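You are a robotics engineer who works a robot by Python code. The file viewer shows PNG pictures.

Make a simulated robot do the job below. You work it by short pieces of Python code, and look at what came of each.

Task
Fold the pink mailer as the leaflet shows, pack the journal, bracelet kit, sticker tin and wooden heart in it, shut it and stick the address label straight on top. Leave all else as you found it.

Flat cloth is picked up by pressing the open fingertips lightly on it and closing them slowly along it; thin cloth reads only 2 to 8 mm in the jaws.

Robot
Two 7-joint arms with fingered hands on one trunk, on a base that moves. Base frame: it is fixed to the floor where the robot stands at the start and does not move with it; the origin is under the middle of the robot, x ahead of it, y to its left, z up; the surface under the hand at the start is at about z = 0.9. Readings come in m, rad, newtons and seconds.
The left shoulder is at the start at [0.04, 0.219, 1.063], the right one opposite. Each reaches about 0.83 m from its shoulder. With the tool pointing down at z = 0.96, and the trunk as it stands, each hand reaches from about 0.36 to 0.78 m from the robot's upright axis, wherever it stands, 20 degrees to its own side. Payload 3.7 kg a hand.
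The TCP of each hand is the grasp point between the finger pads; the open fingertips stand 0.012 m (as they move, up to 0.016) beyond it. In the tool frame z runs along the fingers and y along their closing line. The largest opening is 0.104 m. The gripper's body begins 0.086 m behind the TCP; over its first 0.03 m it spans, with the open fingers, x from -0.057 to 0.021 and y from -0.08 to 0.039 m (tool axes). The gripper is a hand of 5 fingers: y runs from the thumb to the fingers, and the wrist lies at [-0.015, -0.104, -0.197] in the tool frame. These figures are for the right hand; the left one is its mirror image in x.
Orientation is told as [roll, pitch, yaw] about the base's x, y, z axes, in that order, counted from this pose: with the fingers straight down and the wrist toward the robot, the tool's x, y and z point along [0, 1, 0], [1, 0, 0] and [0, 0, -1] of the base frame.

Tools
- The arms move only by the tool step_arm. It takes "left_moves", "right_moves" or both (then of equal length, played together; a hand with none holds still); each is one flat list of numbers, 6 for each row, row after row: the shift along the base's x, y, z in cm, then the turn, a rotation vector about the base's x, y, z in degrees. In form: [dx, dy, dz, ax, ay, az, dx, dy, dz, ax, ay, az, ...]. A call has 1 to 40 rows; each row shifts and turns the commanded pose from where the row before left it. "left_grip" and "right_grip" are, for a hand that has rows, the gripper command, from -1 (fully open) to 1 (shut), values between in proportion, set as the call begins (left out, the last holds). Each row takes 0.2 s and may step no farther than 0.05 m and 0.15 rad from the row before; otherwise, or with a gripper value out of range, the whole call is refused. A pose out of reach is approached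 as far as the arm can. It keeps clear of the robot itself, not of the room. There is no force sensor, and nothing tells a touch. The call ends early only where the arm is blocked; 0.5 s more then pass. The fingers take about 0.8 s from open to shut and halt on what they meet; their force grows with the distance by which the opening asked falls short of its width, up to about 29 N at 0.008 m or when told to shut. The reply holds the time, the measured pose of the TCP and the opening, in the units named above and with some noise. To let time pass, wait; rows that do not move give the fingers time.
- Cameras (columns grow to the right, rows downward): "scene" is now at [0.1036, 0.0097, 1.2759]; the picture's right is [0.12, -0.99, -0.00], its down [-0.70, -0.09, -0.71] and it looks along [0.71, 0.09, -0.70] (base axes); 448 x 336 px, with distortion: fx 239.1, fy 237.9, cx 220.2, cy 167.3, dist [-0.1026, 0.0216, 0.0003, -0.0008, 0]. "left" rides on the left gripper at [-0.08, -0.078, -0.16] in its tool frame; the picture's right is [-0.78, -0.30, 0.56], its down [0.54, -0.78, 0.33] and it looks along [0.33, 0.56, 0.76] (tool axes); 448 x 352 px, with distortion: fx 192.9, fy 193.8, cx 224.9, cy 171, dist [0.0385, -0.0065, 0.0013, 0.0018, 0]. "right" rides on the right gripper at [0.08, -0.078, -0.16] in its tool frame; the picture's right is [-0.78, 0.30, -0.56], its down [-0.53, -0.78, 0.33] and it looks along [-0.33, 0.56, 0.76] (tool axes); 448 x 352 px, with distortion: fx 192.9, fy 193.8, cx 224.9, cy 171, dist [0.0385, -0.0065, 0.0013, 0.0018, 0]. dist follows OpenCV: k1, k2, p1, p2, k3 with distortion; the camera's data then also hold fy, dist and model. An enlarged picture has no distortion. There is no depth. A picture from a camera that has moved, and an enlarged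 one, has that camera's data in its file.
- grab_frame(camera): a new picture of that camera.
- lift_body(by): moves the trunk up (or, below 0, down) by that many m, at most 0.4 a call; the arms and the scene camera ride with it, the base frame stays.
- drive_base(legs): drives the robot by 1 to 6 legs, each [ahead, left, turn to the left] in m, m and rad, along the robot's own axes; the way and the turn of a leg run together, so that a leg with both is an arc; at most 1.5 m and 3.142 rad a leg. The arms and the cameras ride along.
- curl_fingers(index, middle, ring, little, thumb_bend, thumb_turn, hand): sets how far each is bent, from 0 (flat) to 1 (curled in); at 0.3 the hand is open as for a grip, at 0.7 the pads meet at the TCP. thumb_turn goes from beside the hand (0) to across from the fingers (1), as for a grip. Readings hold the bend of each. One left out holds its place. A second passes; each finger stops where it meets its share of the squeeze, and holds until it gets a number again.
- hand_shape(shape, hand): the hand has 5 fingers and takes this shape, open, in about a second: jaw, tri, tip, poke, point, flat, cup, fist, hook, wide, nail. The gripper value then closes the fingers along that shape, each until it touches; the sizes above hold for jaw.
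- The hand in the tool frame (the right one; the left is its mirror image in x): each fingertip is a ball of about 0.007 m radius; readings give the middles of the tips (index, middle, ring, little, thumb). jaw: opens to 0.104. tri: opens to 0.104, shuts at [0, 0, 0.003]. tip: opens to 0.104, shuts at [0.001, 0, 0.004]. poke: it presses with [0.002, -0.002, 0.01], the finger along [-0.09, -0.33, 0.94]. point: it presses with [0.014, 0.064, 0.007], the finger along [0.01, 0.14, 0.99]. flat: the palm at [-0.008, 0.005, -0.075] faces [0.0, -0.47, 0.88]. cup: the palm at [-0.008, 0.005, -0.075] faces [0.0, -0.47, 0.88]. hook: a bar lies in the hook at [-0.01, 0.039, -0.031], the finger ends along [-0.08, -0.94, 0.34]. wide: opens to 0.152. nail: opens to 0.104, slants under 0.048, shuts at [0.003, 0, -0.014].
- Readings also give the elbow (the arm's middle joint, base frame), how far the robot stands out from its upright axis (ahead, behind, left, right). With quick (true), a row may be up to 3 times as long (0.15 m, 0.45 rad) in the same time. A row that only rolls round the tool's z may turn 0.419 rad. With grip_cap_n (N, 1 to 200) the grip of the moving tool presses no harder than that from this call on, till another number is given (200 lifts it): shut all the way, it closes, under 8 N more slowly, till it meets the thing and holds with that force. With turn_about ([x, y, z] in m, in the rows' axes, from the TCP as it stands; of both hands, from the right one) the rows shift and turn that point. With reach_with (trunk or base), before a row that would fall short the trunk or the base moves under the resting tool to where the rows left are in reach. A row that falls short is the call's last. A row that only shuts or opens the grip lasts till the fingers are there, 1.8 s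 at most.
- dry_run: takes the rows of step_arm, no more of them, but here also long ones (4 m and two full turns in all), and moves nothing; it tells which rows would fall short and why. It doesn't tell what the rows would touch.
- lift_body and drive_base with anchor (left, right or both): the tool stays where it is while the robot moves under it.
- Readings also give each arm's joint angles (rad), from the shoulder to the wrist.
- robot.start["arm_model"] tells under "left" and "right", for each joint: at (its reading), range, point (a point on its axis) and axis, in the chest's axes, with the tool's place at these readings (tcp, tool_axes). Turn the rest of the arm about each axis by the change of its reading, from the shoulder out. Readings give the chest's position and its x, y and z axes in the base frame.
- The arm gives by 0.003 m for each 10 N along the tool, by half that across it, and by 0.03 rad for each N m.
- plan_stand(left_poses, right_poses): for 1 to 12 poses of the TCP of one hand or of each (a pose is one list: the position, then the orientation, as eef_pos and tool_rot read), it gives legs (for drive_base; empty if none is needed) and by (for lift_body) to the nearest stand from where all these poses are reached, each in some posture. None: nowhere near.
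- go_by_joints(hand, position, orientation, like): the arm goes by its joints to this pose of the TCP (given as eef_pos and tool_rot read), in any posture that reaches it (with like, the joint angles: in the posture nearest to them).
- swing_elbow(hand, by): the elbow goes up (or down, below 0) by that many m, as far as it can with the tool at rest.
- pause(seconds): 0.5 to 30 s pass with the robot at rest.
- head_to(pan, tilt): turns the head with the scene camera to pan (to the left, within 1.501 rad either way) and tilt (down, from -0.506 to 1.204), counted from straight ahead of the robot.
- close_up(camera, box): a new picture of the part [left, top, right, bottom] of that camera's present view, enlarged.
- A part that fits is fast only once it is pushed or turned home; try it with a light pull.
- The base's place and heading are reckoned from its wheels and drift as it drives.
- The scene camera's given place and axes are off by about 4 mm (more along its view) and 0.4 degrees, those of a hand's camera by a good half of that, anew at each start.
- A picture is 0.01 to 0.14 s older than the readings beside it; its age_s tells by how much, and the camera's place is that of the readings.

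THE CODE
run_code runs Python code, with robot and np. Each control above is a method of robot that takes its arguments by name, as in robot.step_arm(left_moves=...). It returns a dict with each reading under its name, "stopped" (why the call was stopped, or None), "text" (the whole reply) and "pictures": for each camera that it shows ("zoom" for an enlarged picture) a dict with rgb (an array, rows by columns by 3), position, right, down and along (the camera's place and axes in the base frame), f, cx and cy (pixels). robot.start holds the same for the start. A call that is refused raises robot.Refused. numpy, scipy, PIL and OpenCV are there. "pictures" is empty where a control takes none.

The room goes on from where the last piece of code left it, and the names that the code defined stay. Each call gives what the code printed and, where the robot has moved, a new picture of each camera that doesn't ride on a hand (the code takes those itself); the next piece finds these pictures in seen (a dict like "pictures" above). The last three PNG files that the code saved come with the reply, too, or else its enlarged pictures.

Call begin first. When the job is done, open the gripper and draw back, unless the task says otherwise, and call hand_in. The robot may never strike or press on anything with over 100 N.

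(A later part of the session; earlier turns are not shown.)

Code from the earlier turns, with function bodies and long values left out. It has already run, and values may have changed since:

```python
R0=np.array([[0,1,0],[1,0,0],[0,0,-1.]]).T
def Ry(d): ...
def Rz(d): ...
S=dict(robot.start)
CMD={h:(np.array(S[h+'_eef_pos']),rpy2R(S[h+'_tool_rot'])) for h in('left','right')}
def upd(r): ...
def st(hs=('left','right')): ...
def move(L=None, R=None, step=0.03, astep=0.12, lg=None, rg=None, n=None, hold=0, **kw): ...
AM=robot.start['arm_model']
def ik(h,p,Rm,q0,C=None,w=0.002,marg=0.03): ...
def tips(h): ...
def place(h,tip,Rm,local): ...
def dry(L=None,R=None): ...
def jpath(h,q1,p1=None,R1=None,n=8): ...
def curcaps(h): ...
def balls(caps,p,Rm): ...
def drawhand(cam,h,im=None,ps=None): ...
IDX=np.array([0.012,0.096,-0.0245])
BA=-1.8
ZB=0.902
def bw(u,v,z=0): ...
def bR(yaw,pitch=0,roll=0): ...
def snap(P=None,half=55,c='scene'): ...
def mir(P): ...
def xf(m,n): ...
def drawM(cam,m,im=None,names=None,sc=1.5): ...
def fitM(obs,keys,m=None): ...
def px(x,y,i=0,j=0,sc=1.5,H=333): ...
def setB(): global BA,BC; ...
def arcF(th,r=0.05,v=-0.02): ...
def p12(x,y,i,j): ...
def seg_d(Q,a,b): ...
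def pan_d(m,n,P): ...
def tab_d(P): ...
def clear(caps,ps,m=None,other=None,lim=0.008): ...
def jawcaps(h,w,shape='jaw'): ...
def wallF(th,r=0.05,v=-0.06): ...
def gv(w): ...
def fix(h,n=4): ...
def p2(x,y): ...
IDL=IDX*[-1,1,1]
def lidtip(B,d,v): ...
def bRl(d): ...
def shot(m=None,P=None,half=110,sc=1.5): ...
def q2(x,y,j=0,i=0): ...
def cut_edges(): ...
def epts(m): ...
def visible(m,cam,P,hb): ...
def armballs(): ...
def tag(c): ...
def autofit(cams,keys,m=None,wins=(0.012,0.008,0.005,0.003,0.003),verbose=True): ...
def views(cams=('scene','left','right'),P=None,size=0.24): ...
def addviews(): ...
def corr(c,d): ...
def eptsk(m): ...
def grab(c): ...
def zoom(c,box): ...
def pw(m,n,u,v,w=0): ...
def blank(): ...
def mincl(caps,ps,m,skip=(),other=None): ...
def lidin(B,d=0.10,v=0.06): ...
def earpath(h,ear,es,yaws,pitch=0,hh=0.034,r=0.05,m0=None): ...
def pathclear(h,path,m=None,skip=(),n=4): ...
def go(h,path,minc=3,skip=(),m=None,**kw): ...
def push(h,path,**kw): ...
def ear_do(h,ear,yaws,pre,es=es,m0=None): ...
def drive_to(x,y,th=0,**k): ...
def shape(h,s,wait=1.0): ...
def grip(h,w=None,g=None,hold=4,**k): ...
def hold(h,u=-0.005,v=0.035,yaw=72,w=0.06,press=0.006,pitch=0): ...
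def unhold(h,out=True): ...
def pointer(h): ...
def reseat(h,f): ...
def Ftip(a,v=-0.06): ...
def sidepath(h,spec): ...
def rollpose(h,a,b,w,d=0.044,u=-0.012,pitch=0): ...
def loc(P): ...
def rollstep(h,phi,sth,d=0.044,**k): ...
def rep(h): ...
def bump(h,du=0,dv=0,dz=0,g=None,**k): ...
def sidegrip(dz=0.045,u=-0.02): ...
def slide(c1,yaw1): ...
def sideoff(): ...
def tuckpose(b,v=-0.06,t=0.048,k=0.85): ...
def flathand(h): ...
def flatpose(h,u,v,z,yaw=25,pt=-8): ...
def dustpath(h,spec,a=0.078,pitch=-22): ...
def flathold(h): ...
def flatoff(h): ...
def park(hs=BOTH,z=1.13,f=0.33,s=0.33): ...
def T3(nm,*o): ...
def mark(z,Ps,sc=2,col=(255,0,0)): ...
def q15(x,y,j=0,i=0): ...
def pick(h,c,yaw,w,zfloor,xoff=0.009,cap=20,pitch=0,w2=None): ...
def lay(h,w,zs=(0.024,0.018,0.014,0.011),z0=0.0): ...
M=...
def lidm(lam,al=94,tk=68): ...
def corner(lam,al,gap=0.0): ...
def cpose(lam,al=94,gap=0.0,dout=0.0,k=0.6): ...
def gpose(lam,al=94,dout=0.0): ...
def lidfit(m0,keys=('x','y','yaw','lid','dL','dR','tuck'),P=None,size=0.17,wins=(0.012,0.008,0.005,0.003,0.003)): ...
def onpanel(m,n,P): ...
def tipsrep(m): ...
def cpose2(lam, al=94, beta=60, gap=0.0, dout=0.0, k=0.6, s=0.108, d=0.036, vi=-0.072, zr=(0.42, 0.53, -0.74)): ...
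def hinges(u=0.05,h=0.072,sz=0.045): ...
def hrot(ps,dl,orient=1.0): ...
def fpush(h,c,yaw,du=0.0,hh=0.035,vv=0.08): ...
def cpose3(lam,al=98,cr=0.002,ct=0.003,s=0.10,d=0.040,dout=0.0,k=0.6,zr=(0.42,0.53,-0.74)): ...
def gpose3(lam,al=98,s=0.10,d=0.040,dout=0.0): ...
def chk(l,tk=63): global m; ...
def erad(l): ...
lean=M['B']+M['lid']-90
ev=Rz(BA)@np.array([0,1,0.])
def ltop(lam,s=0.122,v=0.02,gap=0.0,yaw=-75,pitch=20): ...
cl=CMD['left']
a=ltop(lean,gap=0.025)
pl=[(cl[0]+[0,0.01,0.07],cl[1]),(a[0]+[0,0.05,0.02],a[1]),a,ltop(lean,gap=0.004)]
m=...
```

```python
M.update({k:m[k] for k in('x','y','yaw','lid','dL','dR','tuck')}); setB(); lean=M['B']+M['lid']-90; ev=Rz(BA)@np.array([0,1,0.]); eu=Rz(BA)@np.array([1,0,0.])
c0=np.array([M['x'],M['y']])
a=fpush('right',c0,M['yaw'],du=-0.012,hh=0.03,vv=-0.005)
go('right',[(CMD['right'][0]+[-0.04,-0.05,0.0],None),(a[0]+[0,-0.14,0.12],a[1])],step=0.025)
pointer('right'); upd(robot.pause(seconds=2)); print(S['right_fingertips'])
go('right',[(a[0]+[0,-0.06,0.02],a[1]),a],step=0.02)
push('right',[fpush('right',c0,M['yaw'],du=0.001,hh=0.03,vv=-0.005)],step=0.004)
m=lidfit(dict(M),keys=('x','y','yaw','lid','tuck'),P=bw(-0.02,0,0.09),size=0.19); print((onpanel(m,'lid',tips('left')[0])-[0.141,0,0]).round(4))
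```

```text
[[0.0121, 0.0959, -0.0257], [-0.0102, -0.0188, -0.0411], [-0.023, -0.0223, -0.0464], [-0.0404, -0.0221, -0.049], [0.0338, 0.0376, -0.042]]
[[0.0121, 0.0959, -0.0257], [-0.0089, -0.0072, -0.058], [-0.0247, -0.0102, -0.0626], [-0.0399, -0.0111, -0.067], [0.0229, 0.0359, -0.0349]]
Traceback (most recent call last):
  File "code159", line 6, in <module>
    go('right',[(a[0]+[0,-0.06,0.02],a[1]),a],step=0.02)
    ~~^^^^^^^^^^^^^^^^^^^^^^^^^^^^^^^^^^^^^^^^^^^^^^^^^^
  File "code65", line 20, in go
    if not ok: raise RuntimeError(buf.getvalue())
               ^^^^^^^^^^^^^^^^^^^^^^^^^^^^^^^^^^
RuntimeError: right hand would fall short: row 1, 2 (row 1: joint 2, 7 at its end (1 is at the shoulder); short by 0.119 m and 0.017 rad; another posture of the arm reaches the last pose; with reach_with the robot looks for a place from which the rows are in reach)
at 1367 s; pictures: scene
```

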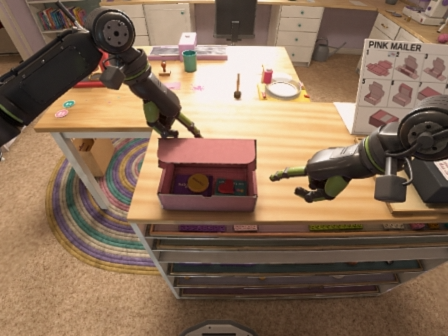

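```python
st()
def fpush(h,c,yaw,du=0.0,hh=0.035,vv=0.08,ya=50,pi=10):
    s=1 if h=='left' else -1
    tip=np.r_[c,ZB]+Rz(yaw)@np.array([-0.072-0.0085+du,s*vv,hh])
    return place(h,tip,Rz(-s*ya)@Ry(pi)@R0,IDL if s>0 else IDX)
for ya,pi,vv in((65,10,0.0),(65,25,0.0),(50,25,0.0),(60,15,0.03),(70,0,0)):
    a=fpush('right',c0,M['yaw'],du=-0.012,hh=0.03,vv=vv,ya=ya,pi=pi)
    p=[(a[0]+[0,-0.06,0.02],a[1]),a]
    print(ya,pi,vv,pathclear('right',p)); dry(R=p+[fpush('right',c0,M['yaw'],du=0.04,hh=0.03,vv=vv,ya=ya,pi=pi)])
```

```text
left [0.4655 0.5532 1.0673] [  0.   19.8 -80.3] w 0.047 elb [0.2807, 0.7914, 1.1972] q [1.473, 0.586, -1.18, 1.511, 1.606, -1.634, -0.483]
right [0.3086 0.2201 1.0434] [ 0.1 10.  50.1] w 0.0469 elb [0.1169, 0.0195, 1.4622] q [-0.342, 2.562, 0.176, 2.36, -0.852, 0.286, 2.962]
t 1366.7 stopped None base [-0.0317, 0.4109, -0.001] chest [-0.0291, 0.4096, 1.2153]
65 10 0.0 (-10, 'F:f3', 1)
right hand would fall short: row 1, 2, 3 (row 1: joint 2, 7 at its end (1 is at the shoulder); short by 0.092 m and 0.192 rad; another posture of the arm reaches the last pose; with reach_with the robot looks for a place from which the rows are in reach)
65 25 0.0 (-5, 'tuck:palm', 1)
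right hand would fall short: row 1, 2, 3 (row 1: joint 2, 7 at its end (1 is at the shoulder); short by 0.091 m and 0.332 rad; another posture of the arm reaches the last pose; with reach_with the robot looks for a place from which the rows are in reach)
50 25 0.0 (8, 'F:t0', 0)
right hand would fall short: row 1, 2, 3 (row 1: joint 2, 7 at its end (1 is at the shoulder); short by 0.101 m and 0.244 rad; another posture of the arm reaches the last pose; with reach_with the robot looks for a place from which the rows are in reach)
60 15 0.03 (-2, 'sR:f3', 1)
right hand would fall short: row 1, 2, 3 (row 1: joint 2, 7 at its end (1 is at the shoulder); short by 0.084 m and 0.175 rad; another posture of the arm reaches the last pose; with reach_with the robot looks for a place from which the rows are in reach)
70 0 0 (-9, 'sR:f3', 1)
right hand would fall short: row 2, 3 (row 2: joint 2, 7 at its end (1 is at the shoulder); short by 0.053 m and 0.017 rad; another posture of the arm reaches the last pose; with reach_with the robot looks for a place from which the rows are in reach)
at 1367 s; pictures: scene
```

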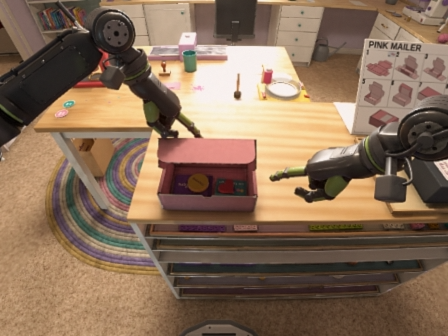

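```python
r=upd(robot.swing_elbow(hand='right',by=-0.32)); print(r['text'][:300]); st()
a=fpush('right',c0,M['yaw'],du=-0.012,hh=0.03,vv=0.0,ya=50,pi=20)
p=[(a[0]+[0,-0.06,0.02],a[1]),a]
print(pathclear('right',p)); dry(R=p+[fpush('right',c0,M['yaw'],du=0.04,hh=0.03,vv=0,ya=50,pi=20)])
```

```text
t: 1367.5
left_eef_pos: [0.4655, 0.5531, 1.0674]
left_tool_rot: [0.002, 0.345, -1.401]
left_grip_width: 0.0475
left_shape: fingers
left_bend: [0.0, 1.0, 1.0, 1.0, 1.0, 0.84]
left_fingertips: [[-0.0118, 0.0959, -0.0238], [0.0108, -0.0073, -0.0581], [0.0253, -0.0104, -0.063], [0.0423, -0.0111, -0.0665
left [0.4655 0.5531 1.0674] [  0.1  19.8 -80.3] w 0.0475 elb [0.2807, 0.7914, 1.1972] q [1.473, 0.586, -1.18, 1.511, 1.606, -1.634, -0.483]
right [0.3086 0.2201 1.0434] [ 0.1 10.  50.1] w 0.0469 elb [0.1169, 0.0195, 1.4622] q [-0.342, 2.562, 0.176, 2.358, -0.852, 0.288, 2.962]
t 1367.5 stopped None base [-0.0317, 0.4109, -0.001] chest [-0.0292, 0.4096, 1.2153]
(9, 'F:t0', 0)
right hand would fall short: row 1, 2, 3 (row 1: joint 2, 7 at its end (1 is at the shoulder); short by 0.106 m and 0.175 rad; another posture of the arm reaches the last pose; with reach_with the robot looks for a place from which the rows are in reach)
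at 1367 s; pictures: scene
```

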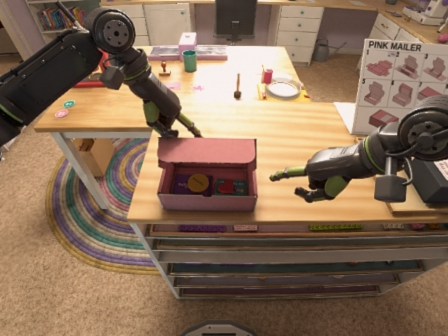

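```python
print(np.array(AM['right']['range']).round(2).tolist())
pt=np.array([0.34,0.10,1.08]); Rt=Rz(45)@Ry(5)@R0
q1,e=ik('right',pt,Rt,np.array([1.0,1.1,-1.1,2.0,1.2,-1.1,0.2])); print(q1.round(2),e)
jp=jpath('right',q1,pt,Rt,n=10)
for p_,R_ in jp: print(p_.round(3),(p_+R_@IDX).round(3),(p_+R_@[0.08,-0.078,-0.16]).round(3))
print(pathclear('right',jp)); dry(R=jp+p)
```

```text
[[-1.15, 2.97], [-0.4, 2.57], [-2.57, 2.57], [0.03, 2.51], [-2.86, 2.86], [-2.01, 2.01], [-3.0, 3.0]]
[ 1.17  1.5  -0.9   2.13  1.78 -1.26 -0.15] 2.6774253216724882e-05
[0.357 0.216 1.093] [0.412 0.292 1.128] [0.227 0.21  1.239]
[0.402 0.188 1.149] [0.455 0.251 1.205] [0.24  0.185 1.256]
[0.435 0.136 1.196] [0.484 0.186 1.267] [0.255 0.159 1.268]
[0.45  0.074 1.222] [0.499 0.112 1.299] [0.271 0.132 1.274]
[0.449 0.017 1.219] [0.505 0.044 1.297] [0.284 0.107 1.271]
[ 0.438 -0.018  1.19 ] [0.505 0.001 1.262] [0.292 0.09  1.261]
[ 0.422 -0.022  1.149] [ 0.501 -0.003  1.207] [0.292 0.086 1.247]
[0.401 0.004 1.11 ] [0.487 0.033 1.151] [0.281 0.093 1.236]
[0.374 0.05  1.085] [0.456 0.101 1.11 ] [0.262 0.106 1.235]
[0.34 0.1  1.08] [0.401 0.178 1.096] [0.238 0.111 1.246]
(30, None)
right hand would fall short: row 11, 12 (row 11: joint 2, 7 at its end (1 is at the shoulder); short by 0.111 m and 0.122 rad; another posture of the arm reaches the last pose; with reach_with the robot looks for a place from which the rows are in reach)
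at 1367 s; pictures: scene
```

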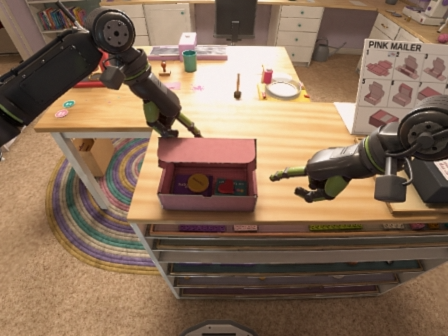

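```python
r=upd(robot.go_by_joints(hand='right',position=pt.tolist(),orientation=[0,float(np.radians(5)),float(np.radians(45))],like=q1.tolist())); st()
fix(['right'],2)
print(pathclear('right',p)); dry(R=p+[fpush('right',c0,M['yaw'],du=0.04,hh=0.03,vv=0,ya=50,pi=20)])
```

```text
left [0.4658 0.552  1.0676] [  0.   19.8 -80.3] w 0.05 elb [0.2811, 0.7922, 1.2005] q [1.459, 0.592, -1.189, 1.517, 1.599, -1.616, -0.487]
right [0.3396 0.0991 1.0798] [ 0.1  4.8 45. ] w 0.0469 elb [0.0449, -0.1223, 1.2126] q [0.817, 1.489, -0.552, 2.143, 1.751, -1.267, -0.15]
t 1371.8 stopped None base [-0.0317, 0.4109, -0.001] chest [-0.028, 0.4095, 1.2237]
fix right [  31.3 -120.4   35.3]
(4, 'F:t0', 0)
every row is in reach
at 1373 s; pictures: scene
```

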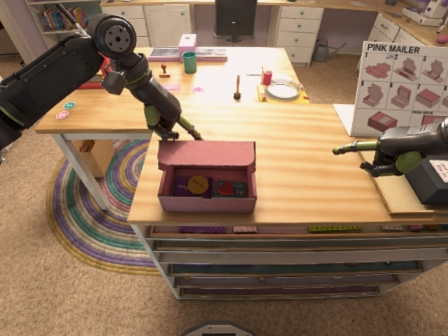

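```python
m=lidfit(dict(M),keys=('x','y','yaw','lid','tuck'),P=bw(-0.02,0,0.09),size=0.19)
M.update({k:m[k] for k in('x','y','yaw','lid','tuck')}); setB(); c0=np.array([M['x'],M['y']])
FP=lambda du,c=None: fpush('right',c0 if c is None else c,M['yaw'],du=du,hh=0.028,vv=0.0,ya=50,pi=15)
a=FP(-0.015)
go('right',[(a[0]+[0.01,-0.18,0.07],a[1]),(a[0]+[0,-0.06,0.01],a[1]),a],step=0.02)
push('right',[FP(0.001)],step=0.004); st()
m=lidfit(dict(M),keys=('x','y','yaw','lid','tuck'),P=bw(-0.02,0,0.09),size=0.19); print((onpanel(m,'lid',tips('left')[0])-[0.141,0,0]).round(4))
```

```text
{'x': 0.453, 'y': 0.4356, 'yaw': -1.0, 'lid': 34.2, 'tuck': 60.2} n 583 med 0.67
lean 35.4
left [0.4657 0.5536 1.067 ] [  0.3  19.7 -80.2] w 0.0507 elb [0.2805, 0.7878, 1.1985] q [1.473, 0.588, -1.183, 1.513, 1.607, -1.63, -0.483]
right [0.3186 0.353  0.931 ] [-0.4 15.3 50.3] w 0.046 elb [0.2302, 0.0401, 1.0441] q [0.88, 0.548, -1.063, 2.187, 0.937, -1.634, 0.475]
t 1378.8 stopped None base [-0.0317, 0.4109, -0.001] chest [-0.029, 0.409, 1.2165]
{'x': 0.4544, 'y': 0.4375, 'yaw': 0.4, 'lid': 34.0, 'tuck': 59.3} n 397 med 0.66
lean 35.2
[ 0.1029  0.0153 -0.0082]
at 1379 s; pictures: scene, t.png
```

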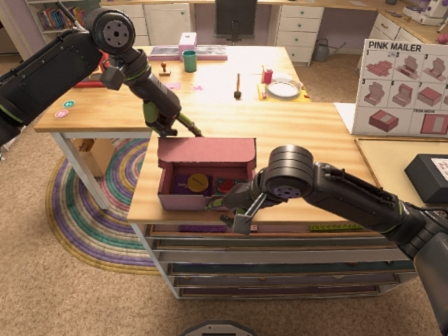

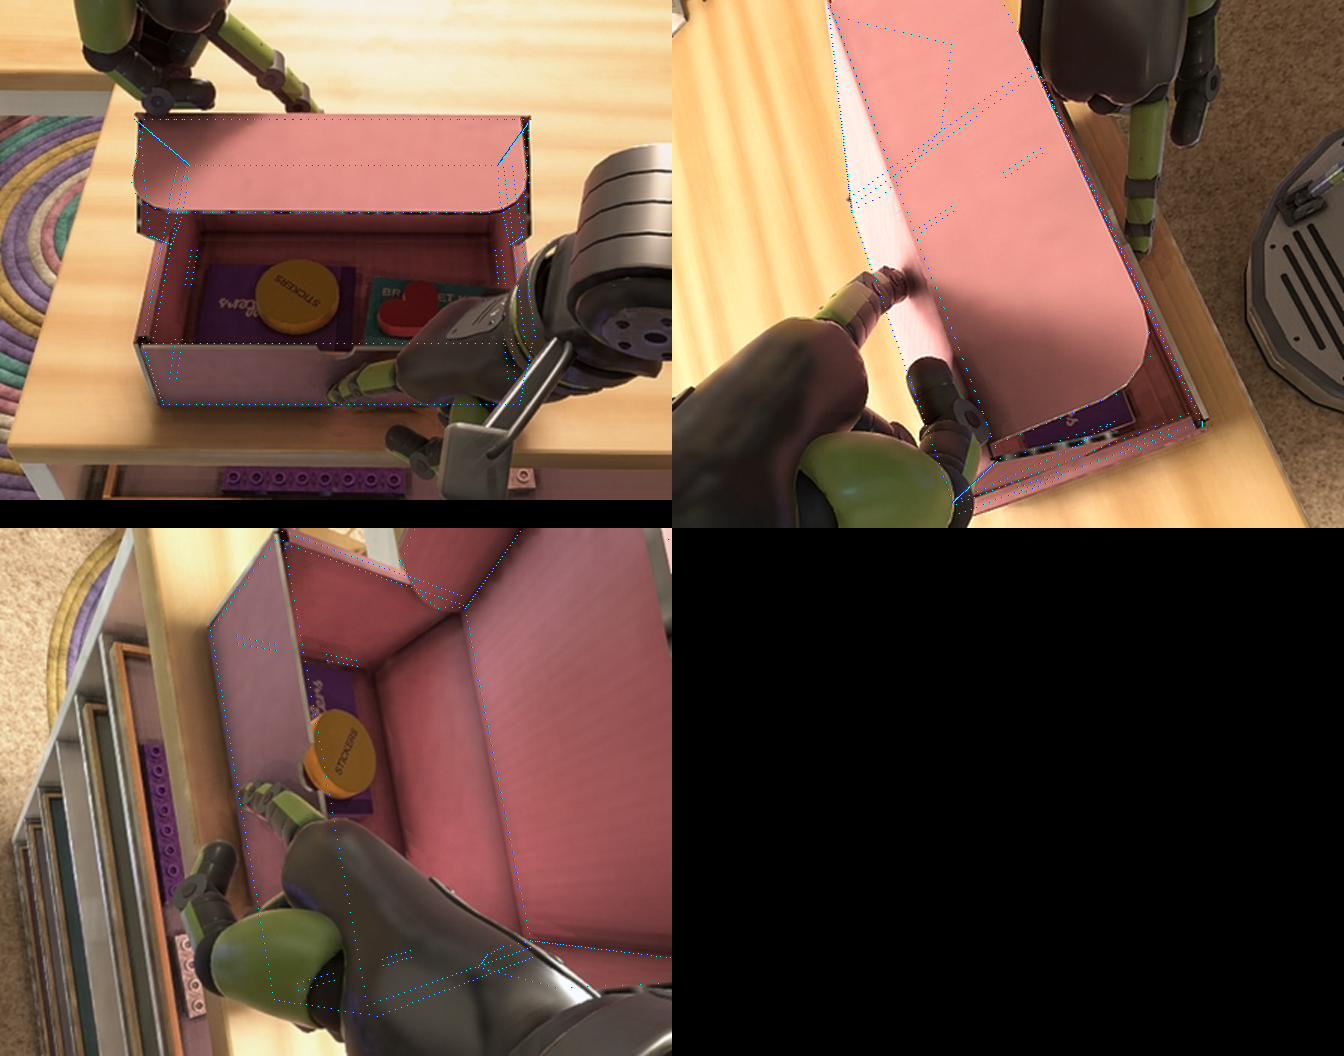

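```python
M.update({k:m[k] for k in('x','y','yaw','lid','tuck')}); setB(); c0=np.array([M['x'],M['y']])
for l in (40,45,50,55,60,66): print(l,clear(curcaps('right'),CMD['right'],lidm(l,90,61),lim=0.02))
Rf=Rz(35)@Ry(-8)@R0
ps=place('right',bw(-0.0805,-0.0,0.028),Rf,IDX)
for l in (45,55,66,74): print('alt',l,clear(curcaps('right'),ps,lidm(l,90,61),lim=0.02))
dry(R=[ps,(ps[0]+[0.035,0,0],Rf)])
```

```text
40 {'F:f3': 2, 'F:f1': 18, 'F:t0': 1, 'F:palm': 19, 'F:f2': 9, 'F:f0': 4, 'tuck:palm': 20, 'eFR:f3': 16, 'sR:f3': 17, 'rR:f3': 15, 'iR:f3': 14}
45 {'F:f3': 2, 'F:f1': 18, 'F:t0': 1, 'F:palm': 19, 'F:f2': 9, 'F:f0': 4, 'tuck:palm': 5, 'eFR:f3': 16, 'sR:f3': 17, 'rR:f3': 15, 'iR:f3': 14}
50 {'F:f3': 2, 'F:f1': 18, 'F:t0': 1, 'F:palm': 19, 'F:f2': 9, 'F:f0': 4, 'tuck:palm': -9, 'eFR:f3': 16, 'sR:f3': 17, 'rR:f3': 15, 'iR:f3': 14}
55 {'F:f3': 2, 'F:f1': 18, 'F:t0': 1, 'F:palm': 19, 'F:f2': 9, 'F:f0': 4, 'tuck:f3': 16, 'tuck:f1': 16, 'tuck:palm': -13, 'tuck:f2': 18, 'tuck:f0': 16, 'eFR:f3': 16, 'sR:f3': 17, 'rR:f3': 15, 'iR:f3': 14}
60 {'F:f3': 2, 'F:f1': 18, 'F:t0': 1, 'F:palm': 19, 'F:f2': 9, 'F:f0': 4, 'tuck:t2': 14, 'tuck:f3': 7, 'tuck:t3': 11, 'tuck:f1': 4, 'tuck:palm': -13, 'tuck:f2': 8, 'tuck:f0': 1, 'eFR:f3': 16, 'sR:f3': 17, 'rR:f3': 15, 'iR:f3': 14}
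66 {'F:f3': 2, 'F:f1': 18, 'F:t0': 1, 'F:palm': 19, 'F:f2': 9, 'F:f0': 4, 'lid:f3': 13, 'lid:palm': 8, 'tuck:t1': 10, 'tuck:t2': 3, 'tuck:f3': -3, 'tuck:t3': 2, 'tuck:f1': -8, 'tuck:palm': -14, 'tuck:f2': -3, 'tuck:f0': -8, 'eFR:f3': 16, 'sR:f3': 17, 'rR:f3': 15, 'iR:f3': 14}
alt 45 {'F:t0': 1, 'F:f0': 9}
alt 55 {'F:t0': 1, 'F:f0': 9}
alt 66 {'F:t0': 1, 'F:f0': 9, 'tuck:f3': 2, 'tuck:f1': 11, 'tuck:palm': -2, 'tuck:f2': 5, 'tuck:f0': 20}
alt 74 {'F:t0': 1, 'F:f0': 9, 'tuck:f3': -1, 'tuck:f1': 6, 'tuck:palm': 1, 'tuck:f2': 0, 'tuck:f0': -1}
every row is in reach
at 1379 s; pictures: scene
```

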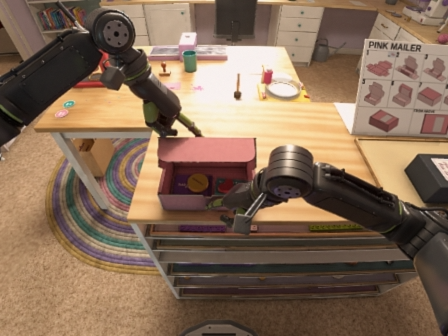

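```python
move(R=ps,step=0.008,astep=0.05)
M.update(x=M['x']+0.032); setB()
ps2=place('right',bw(-0.0785,-0.0,0.028),Rf,IDX)
b=ltop(55,0.118,v=0.01); print(b[0]-CMD['left'][0])
move(R=ps2,L=b,step=0.004)
m=lidfit(lidm(50,90,61),keys=('x','y','yaw','lid','tuck'),P=bw(-0.02,0,0.09),size=0.19); print((onpanel(m,'lid',tips('left')[0])-[0.141,0,0]).round(4)); st()
```

```text
[-0.0132 -0.0056 -0.0128]
{'x': 0.4965, 'y': 0.4435, 'yaw': 8.1, 'lid': 55.9, 'tuck': 57.1} n 395 med 0.69
lean 57.1
[ 0.1241  0.0094 -0.0111]
left [0.452  0.5472 1.0547] [  0.1  19.4 -74.5] w 0.0481 elb [0.277, 0.8003, 1.1901] q [1.438, 0.62, -1.189, 1.607, 1.571, -1.587, -0.337]
right [0.3423 0.3746 0.8911] [-0.5 -7.6 35.1] w 0.0517 elb [0.161, 0.0152, 1.0048] q [0.59, 0.646, -1.112, 2.286, 0.325, -1.274, 0.737]
t 1383.6 stopped None base [-0.0317, 0.4109, -0.001] chest [-0.0287, 0.4103, 1.2182]
at 1384 s; pictures: scene, t.png
```

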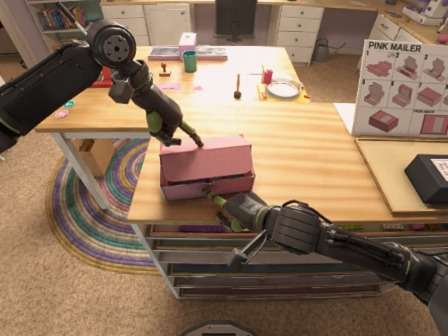

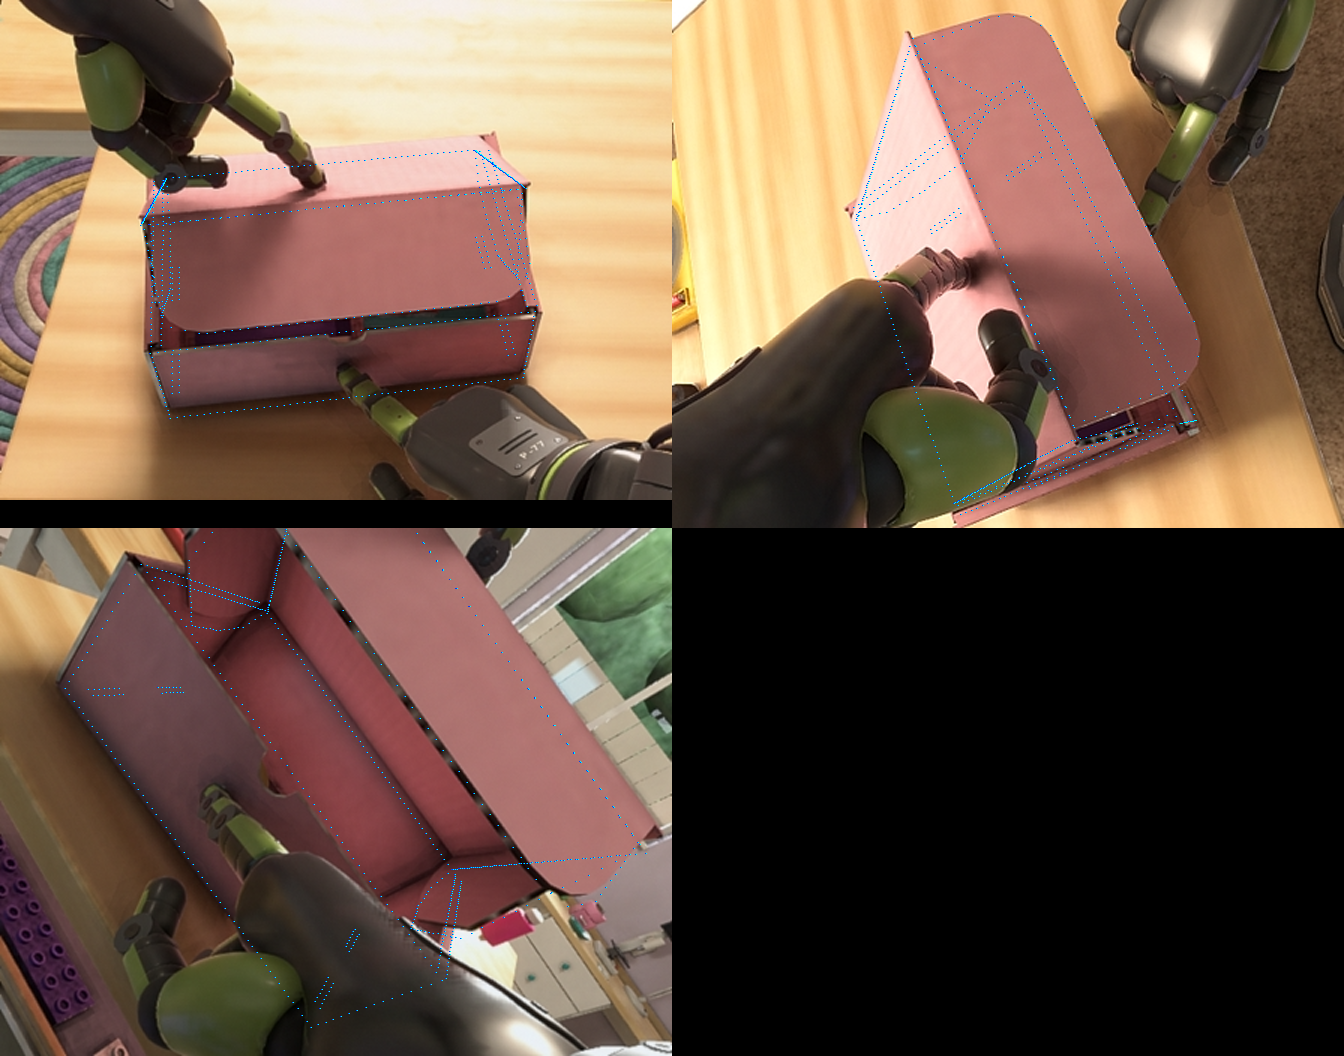

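```python
for tp0 in(-5,5):
    m1=lidfit(dict(m,tp=tp0,z=0.9027+0.006,tuck=62,lid=m['lid']-4),keys=('x','y','z','yaw','lid','tuck','tp','tr'),P=bw(-0.02,0,0.09),size=0.19,wins=(0.015,0.012,0.008,0.005,0.003,0.003))
    if tp0==-5: ma=m1; import shutil; shutil.copy('t.png','t2.png')
```

```text
{'x': 0.4933, 'y': 0.4462, 'z': 0.9018, 'yaw': 8.7, 'lid': 54.3, 'tuck': 60.3, 'tp': 0.1, 'tr': -0.0} n 430 med 0.37
lean 55.5
{'x': 0.4879, 'y': 0.4451, 'z': 0.9092, 'yaw': 8.6, 'lid': 60.1, 'tuck': 37.4, 'tp': 7.3, 'tr': -0.5} n 302 med 0.68
lean 61.3
at 1384 s; pictures: t2.png, t.png
```

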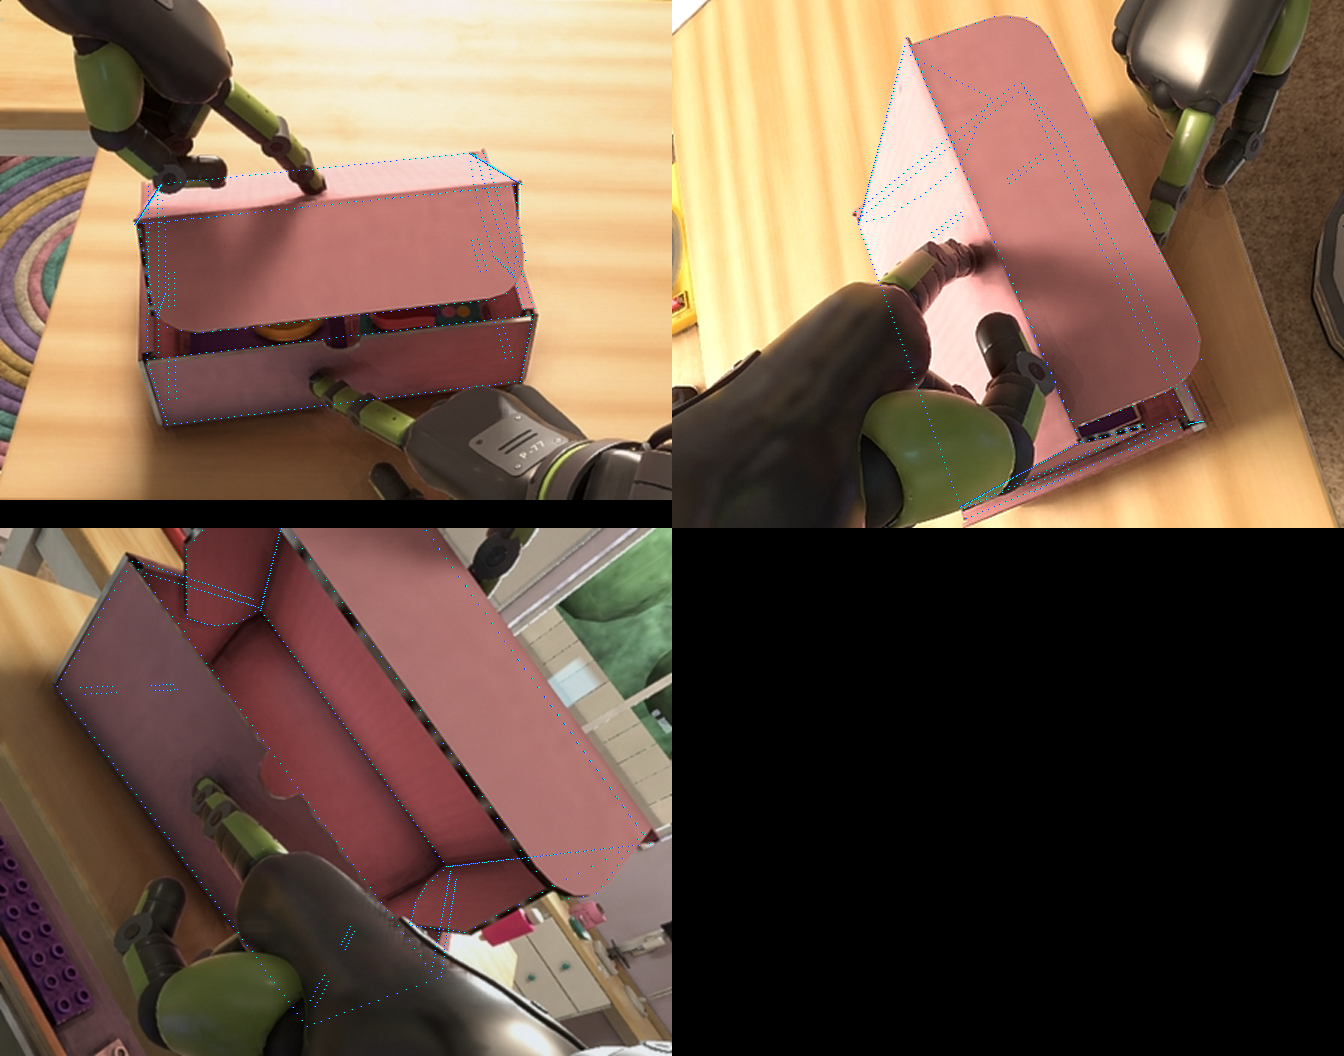

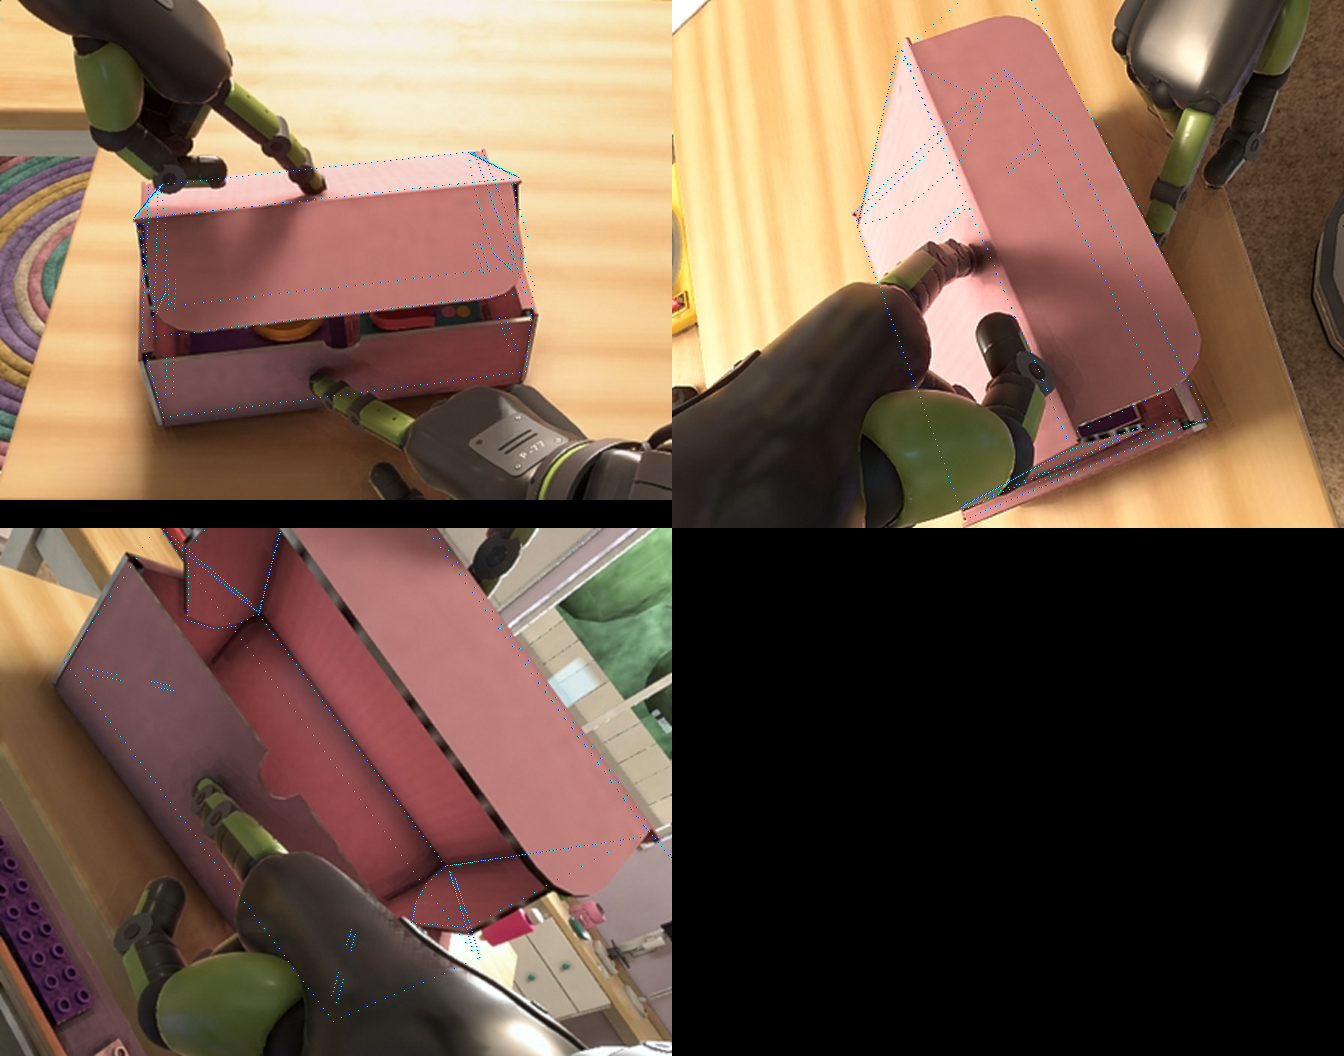

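```python
M.update({k:ma[k] for k in('x','y','yaw','lid','tuck')}); setB(); ev=Rz(BA)@np.array([0,1,0.]); eu=Rz(BA)@np.array([1,0,0.])
print((onpanel(M,'lid',tips('left')[0])-[0.141,0,0]).round(4))
LT=lambda l,s,gap=0: place('left',pw(lidm(l),'lid',0.141+s,0.007,-0.008-gap),CMD['left'][1],IDL)
b=LT(63,0.112); print(b[0]-CMD['left'][0])
move(L=b,step=0.004)
cr=CMD['right']
move(L=LT(66,0.110),R=(cr[0]+[-0.035,-0.035,0.0],None),step=0.012)
go('right',[(cr[0]+[-0.05,-0.12,0.02],None),(cr[0]+[-0.02,-0.22,0.12],Rz(45)@R0)],step=0.025,m=lidm(66,90,61))
move(L=LT(76,0.106),step=0.004); upd(robot.pause(seconds=0.5))
m=lidfit(lidm(73,90,61),keys=('x','y','yaw','lid','tuck'),P=bw(-0.02,0,0.07),size=0.19); print((onpanel(m,'lid',tips('left')[0])-[0.141,0,0]).round(4)); st()
```

```text
[ 0.1219  0.0065 -0.0092]
[ 0.0021  0.002  -0.0161]
Traceback (most recent call last):
  File "code169", line 8, in <module>
    go('right',[(cr[0]+[-0.05,-0.12,0.02],None),(cr[0]+[-0.02,-0.22,0.12],Rz(45)@R0)],step=0.025,m=lidm(66,90,61))
    ~~^^^^^^^^^^^^^^^^^^^^^^^^^^^^^^^^^^^^^^^^^^^^^^^^^^^^^^^^^^^^^^^^^^^^^^^^^^^^^^^^^^^^^^^^^^^^^^^^^^^^^^^^^^^^
  File "code65", line 20, in go
    if not ok: raise RuntimeError(buf.getvalue())
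               ^^^^^^^^^^^^^^^^^^^^^^^^^^^^^^^^^^
RuntimeError: right hand would fall short: row 1, 2 (row 1: joint 4 at its end (1 is at the shoulder); short by 0.028 m and 0.0 rad; another posture of the arm reaches the last pose; with reach_with the robot looks for a place from which the rows are in reach)
at 1388 s; pictures: scene
```

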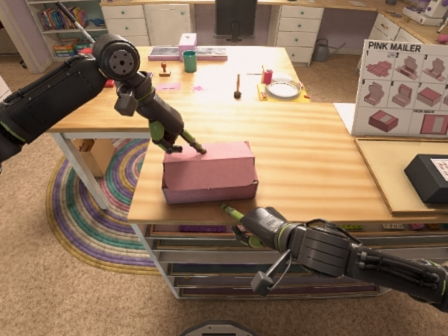

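```python
st(); c=CMD['right']
for path in ([(c[0]+[0.01,-0.07,0.015],Rz(45)@Ry(0)@R0),(c[0]+[0.05,-0.18,0.09],Rz(50)@Ry(5)@R0)],):
    print(pathclear('right',path,lidm(66,90,61))); ok=dry(R=path)
if ok and pathclear('right',path,lidm(66,90,61))[0]>5:
    move(R=path,step=0.02)
    move(L=LT(76,0.106),step=0.004); upd(robot.pause(seconds=0.5))
    m=lidfit(lidm(73,90,61),keys=('x','y','yaw','lid','tuck'),P=bw(-0.02,0,0.07),size=0.19); print((onpanel(m,'lid',tips('left')[0])-[0.141,0,0]).round(4)); st()
```

```text
left [0.4538 0.5485 1.0316] [  0.3  19.9 -74.6] w 0.0484 elb [0.2756, 0.8008, 1.1765] q [1.398, 0.623, -1.203, 1.611, 1.538, -1.555, -0.351]
right [0.3048 0.3405 0.893 ] [-0.3 -7.7 34.9] w 0.0485 elb [0.1287, -0.0236, 1.0205] q [0.494, 0.799, -1.094, 2.435, 0.284, -1.241, 0.77]
t 1388.0 stopped None base [-0.0317, 0.4109, -0.001] chest [-0.0292, 0.4101, 1.2182]
(25, 'tab:t0', 0)
every row is in reach
{'x': 0.4936, 'y': 0.4479, 'yaw': 13.1, 'lid': 73.8, 'tuck': 51.0} n 100 med 0.6
lean 75.0
[ 0.0977  0.0098 -0.0082]
left [0.4502 0.5462 1.0137] [  0.   19.6 -74.7] w 0.0469 elb [0.2695, 0.8042, 1.1676] q [1.361, 0.635, -1.213, 1.632, 1.513, -1.524, -0.349]
right [0.3557 0.1597 0.9815] [-0.3  5.3 50. ] w 0.0485 elb [0.0923, -0.1118, 1.1627] q [0.853, 1.306, -0.874, 2.176, 1.461, -1.114, -0.079]
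t 1393.6 stopped None base [-0.0317, 0.4109, -0.001] chest [-0.0287, 0.4099, 1.2174]
at 1394 s; pictures: scene, t.png
```

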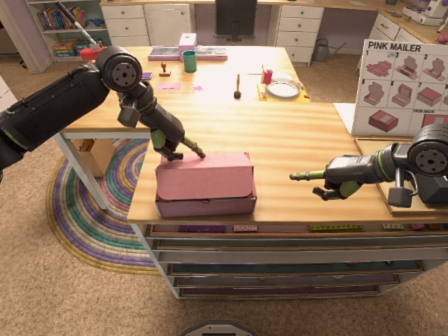

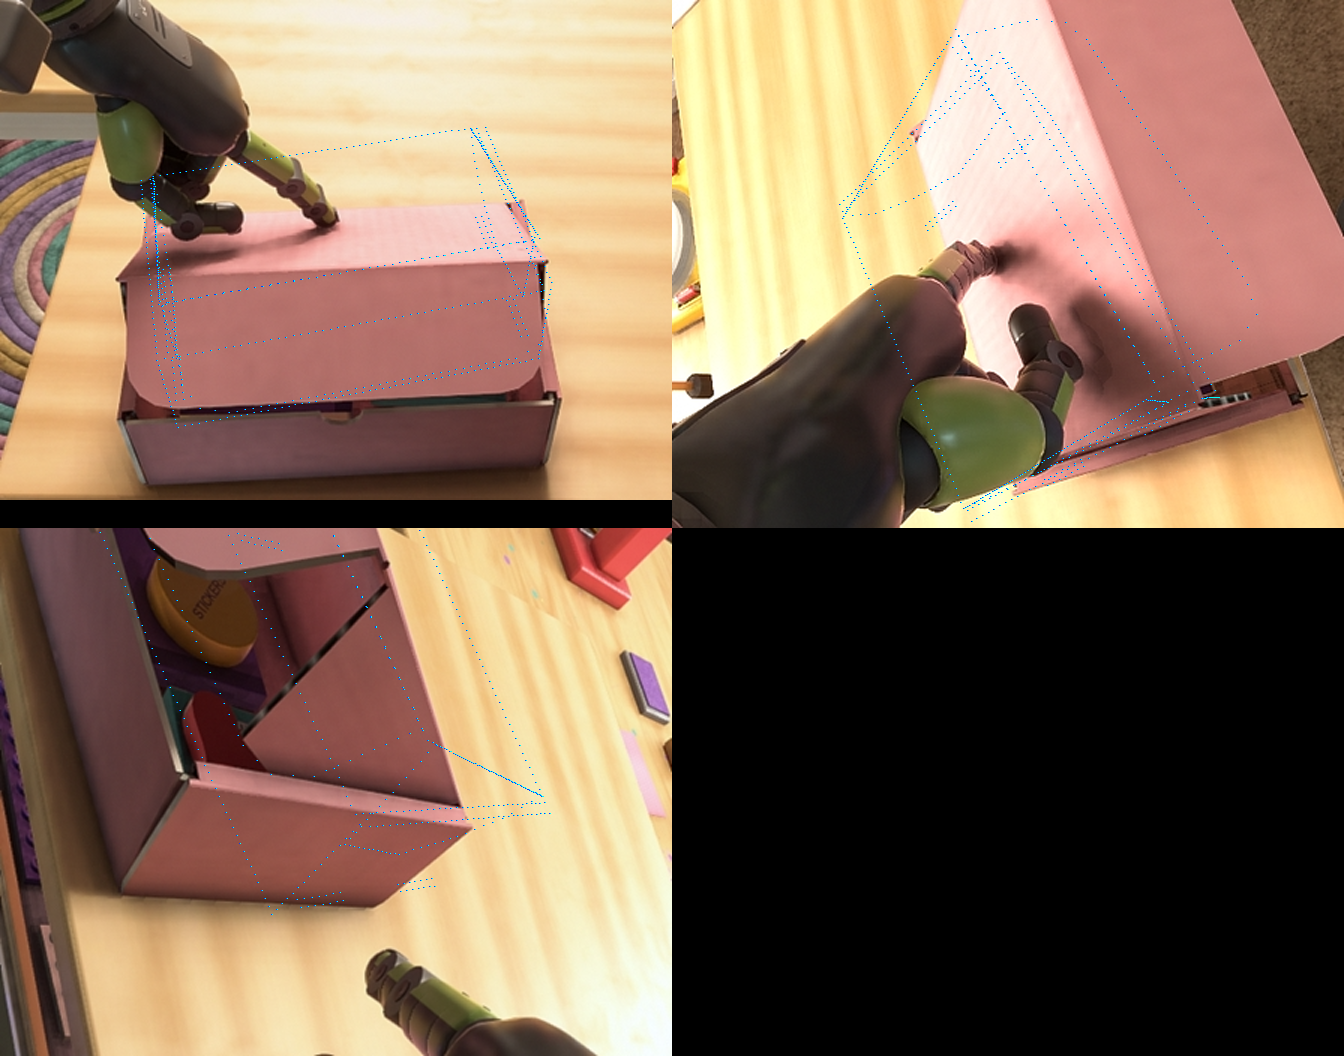

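```python
W6=(0.015,0.012,0.008,0.005,0.003,0.003)
M.update(x=0.445,y=0.443,yaw=2.5,lid=56); setB()
m=lidfit(dict(M),keys=('x','y','yaw','lid','tuck'),P=bw(-0.02,0,0.07),size=0.19,wins=W6); print((onpanel(m,'lid',tips('left')[0])-[0.141,0,0]).round(4))
M.update({k:m[k] for k in('x','y','yaw','lid','tuck')}); setB()
shutil.copy('t.png','t2.png')
move(L=(CMD['left'][0]+[0.012,0,0.02],None),step=0.004); upd(robot.pause(seconds=0.5))
m=lidfit(dict(M,lid=M['lid']-10),keys=('x','y','yaw','lid','tuck'),P=bw(-0.02,0,0.07),size=0.19,wins=W6); print((onpanel(m,'lid',tips('left')[0])-[0.141,0,0]).round(4))
```

```text
{'x': 0.4397, 'y': 0.4435, 'yaw': 3.2, 'lid': 55.2, 'tuck': 60.7} n 374 med 0.6
lean 56.4
[ 0.0509  0.0074 -0.0061]
{'x': 0.4346, 'y': 0.4436, 'yaw': 3.7, 'lid': 45.7, 'tuck': 60.7} n 392 med 0.59
lean 46.9
[ 0.0576  0.0029 -0.0182]
at 1397 s; pictures: scene, t2.png, t.png
```

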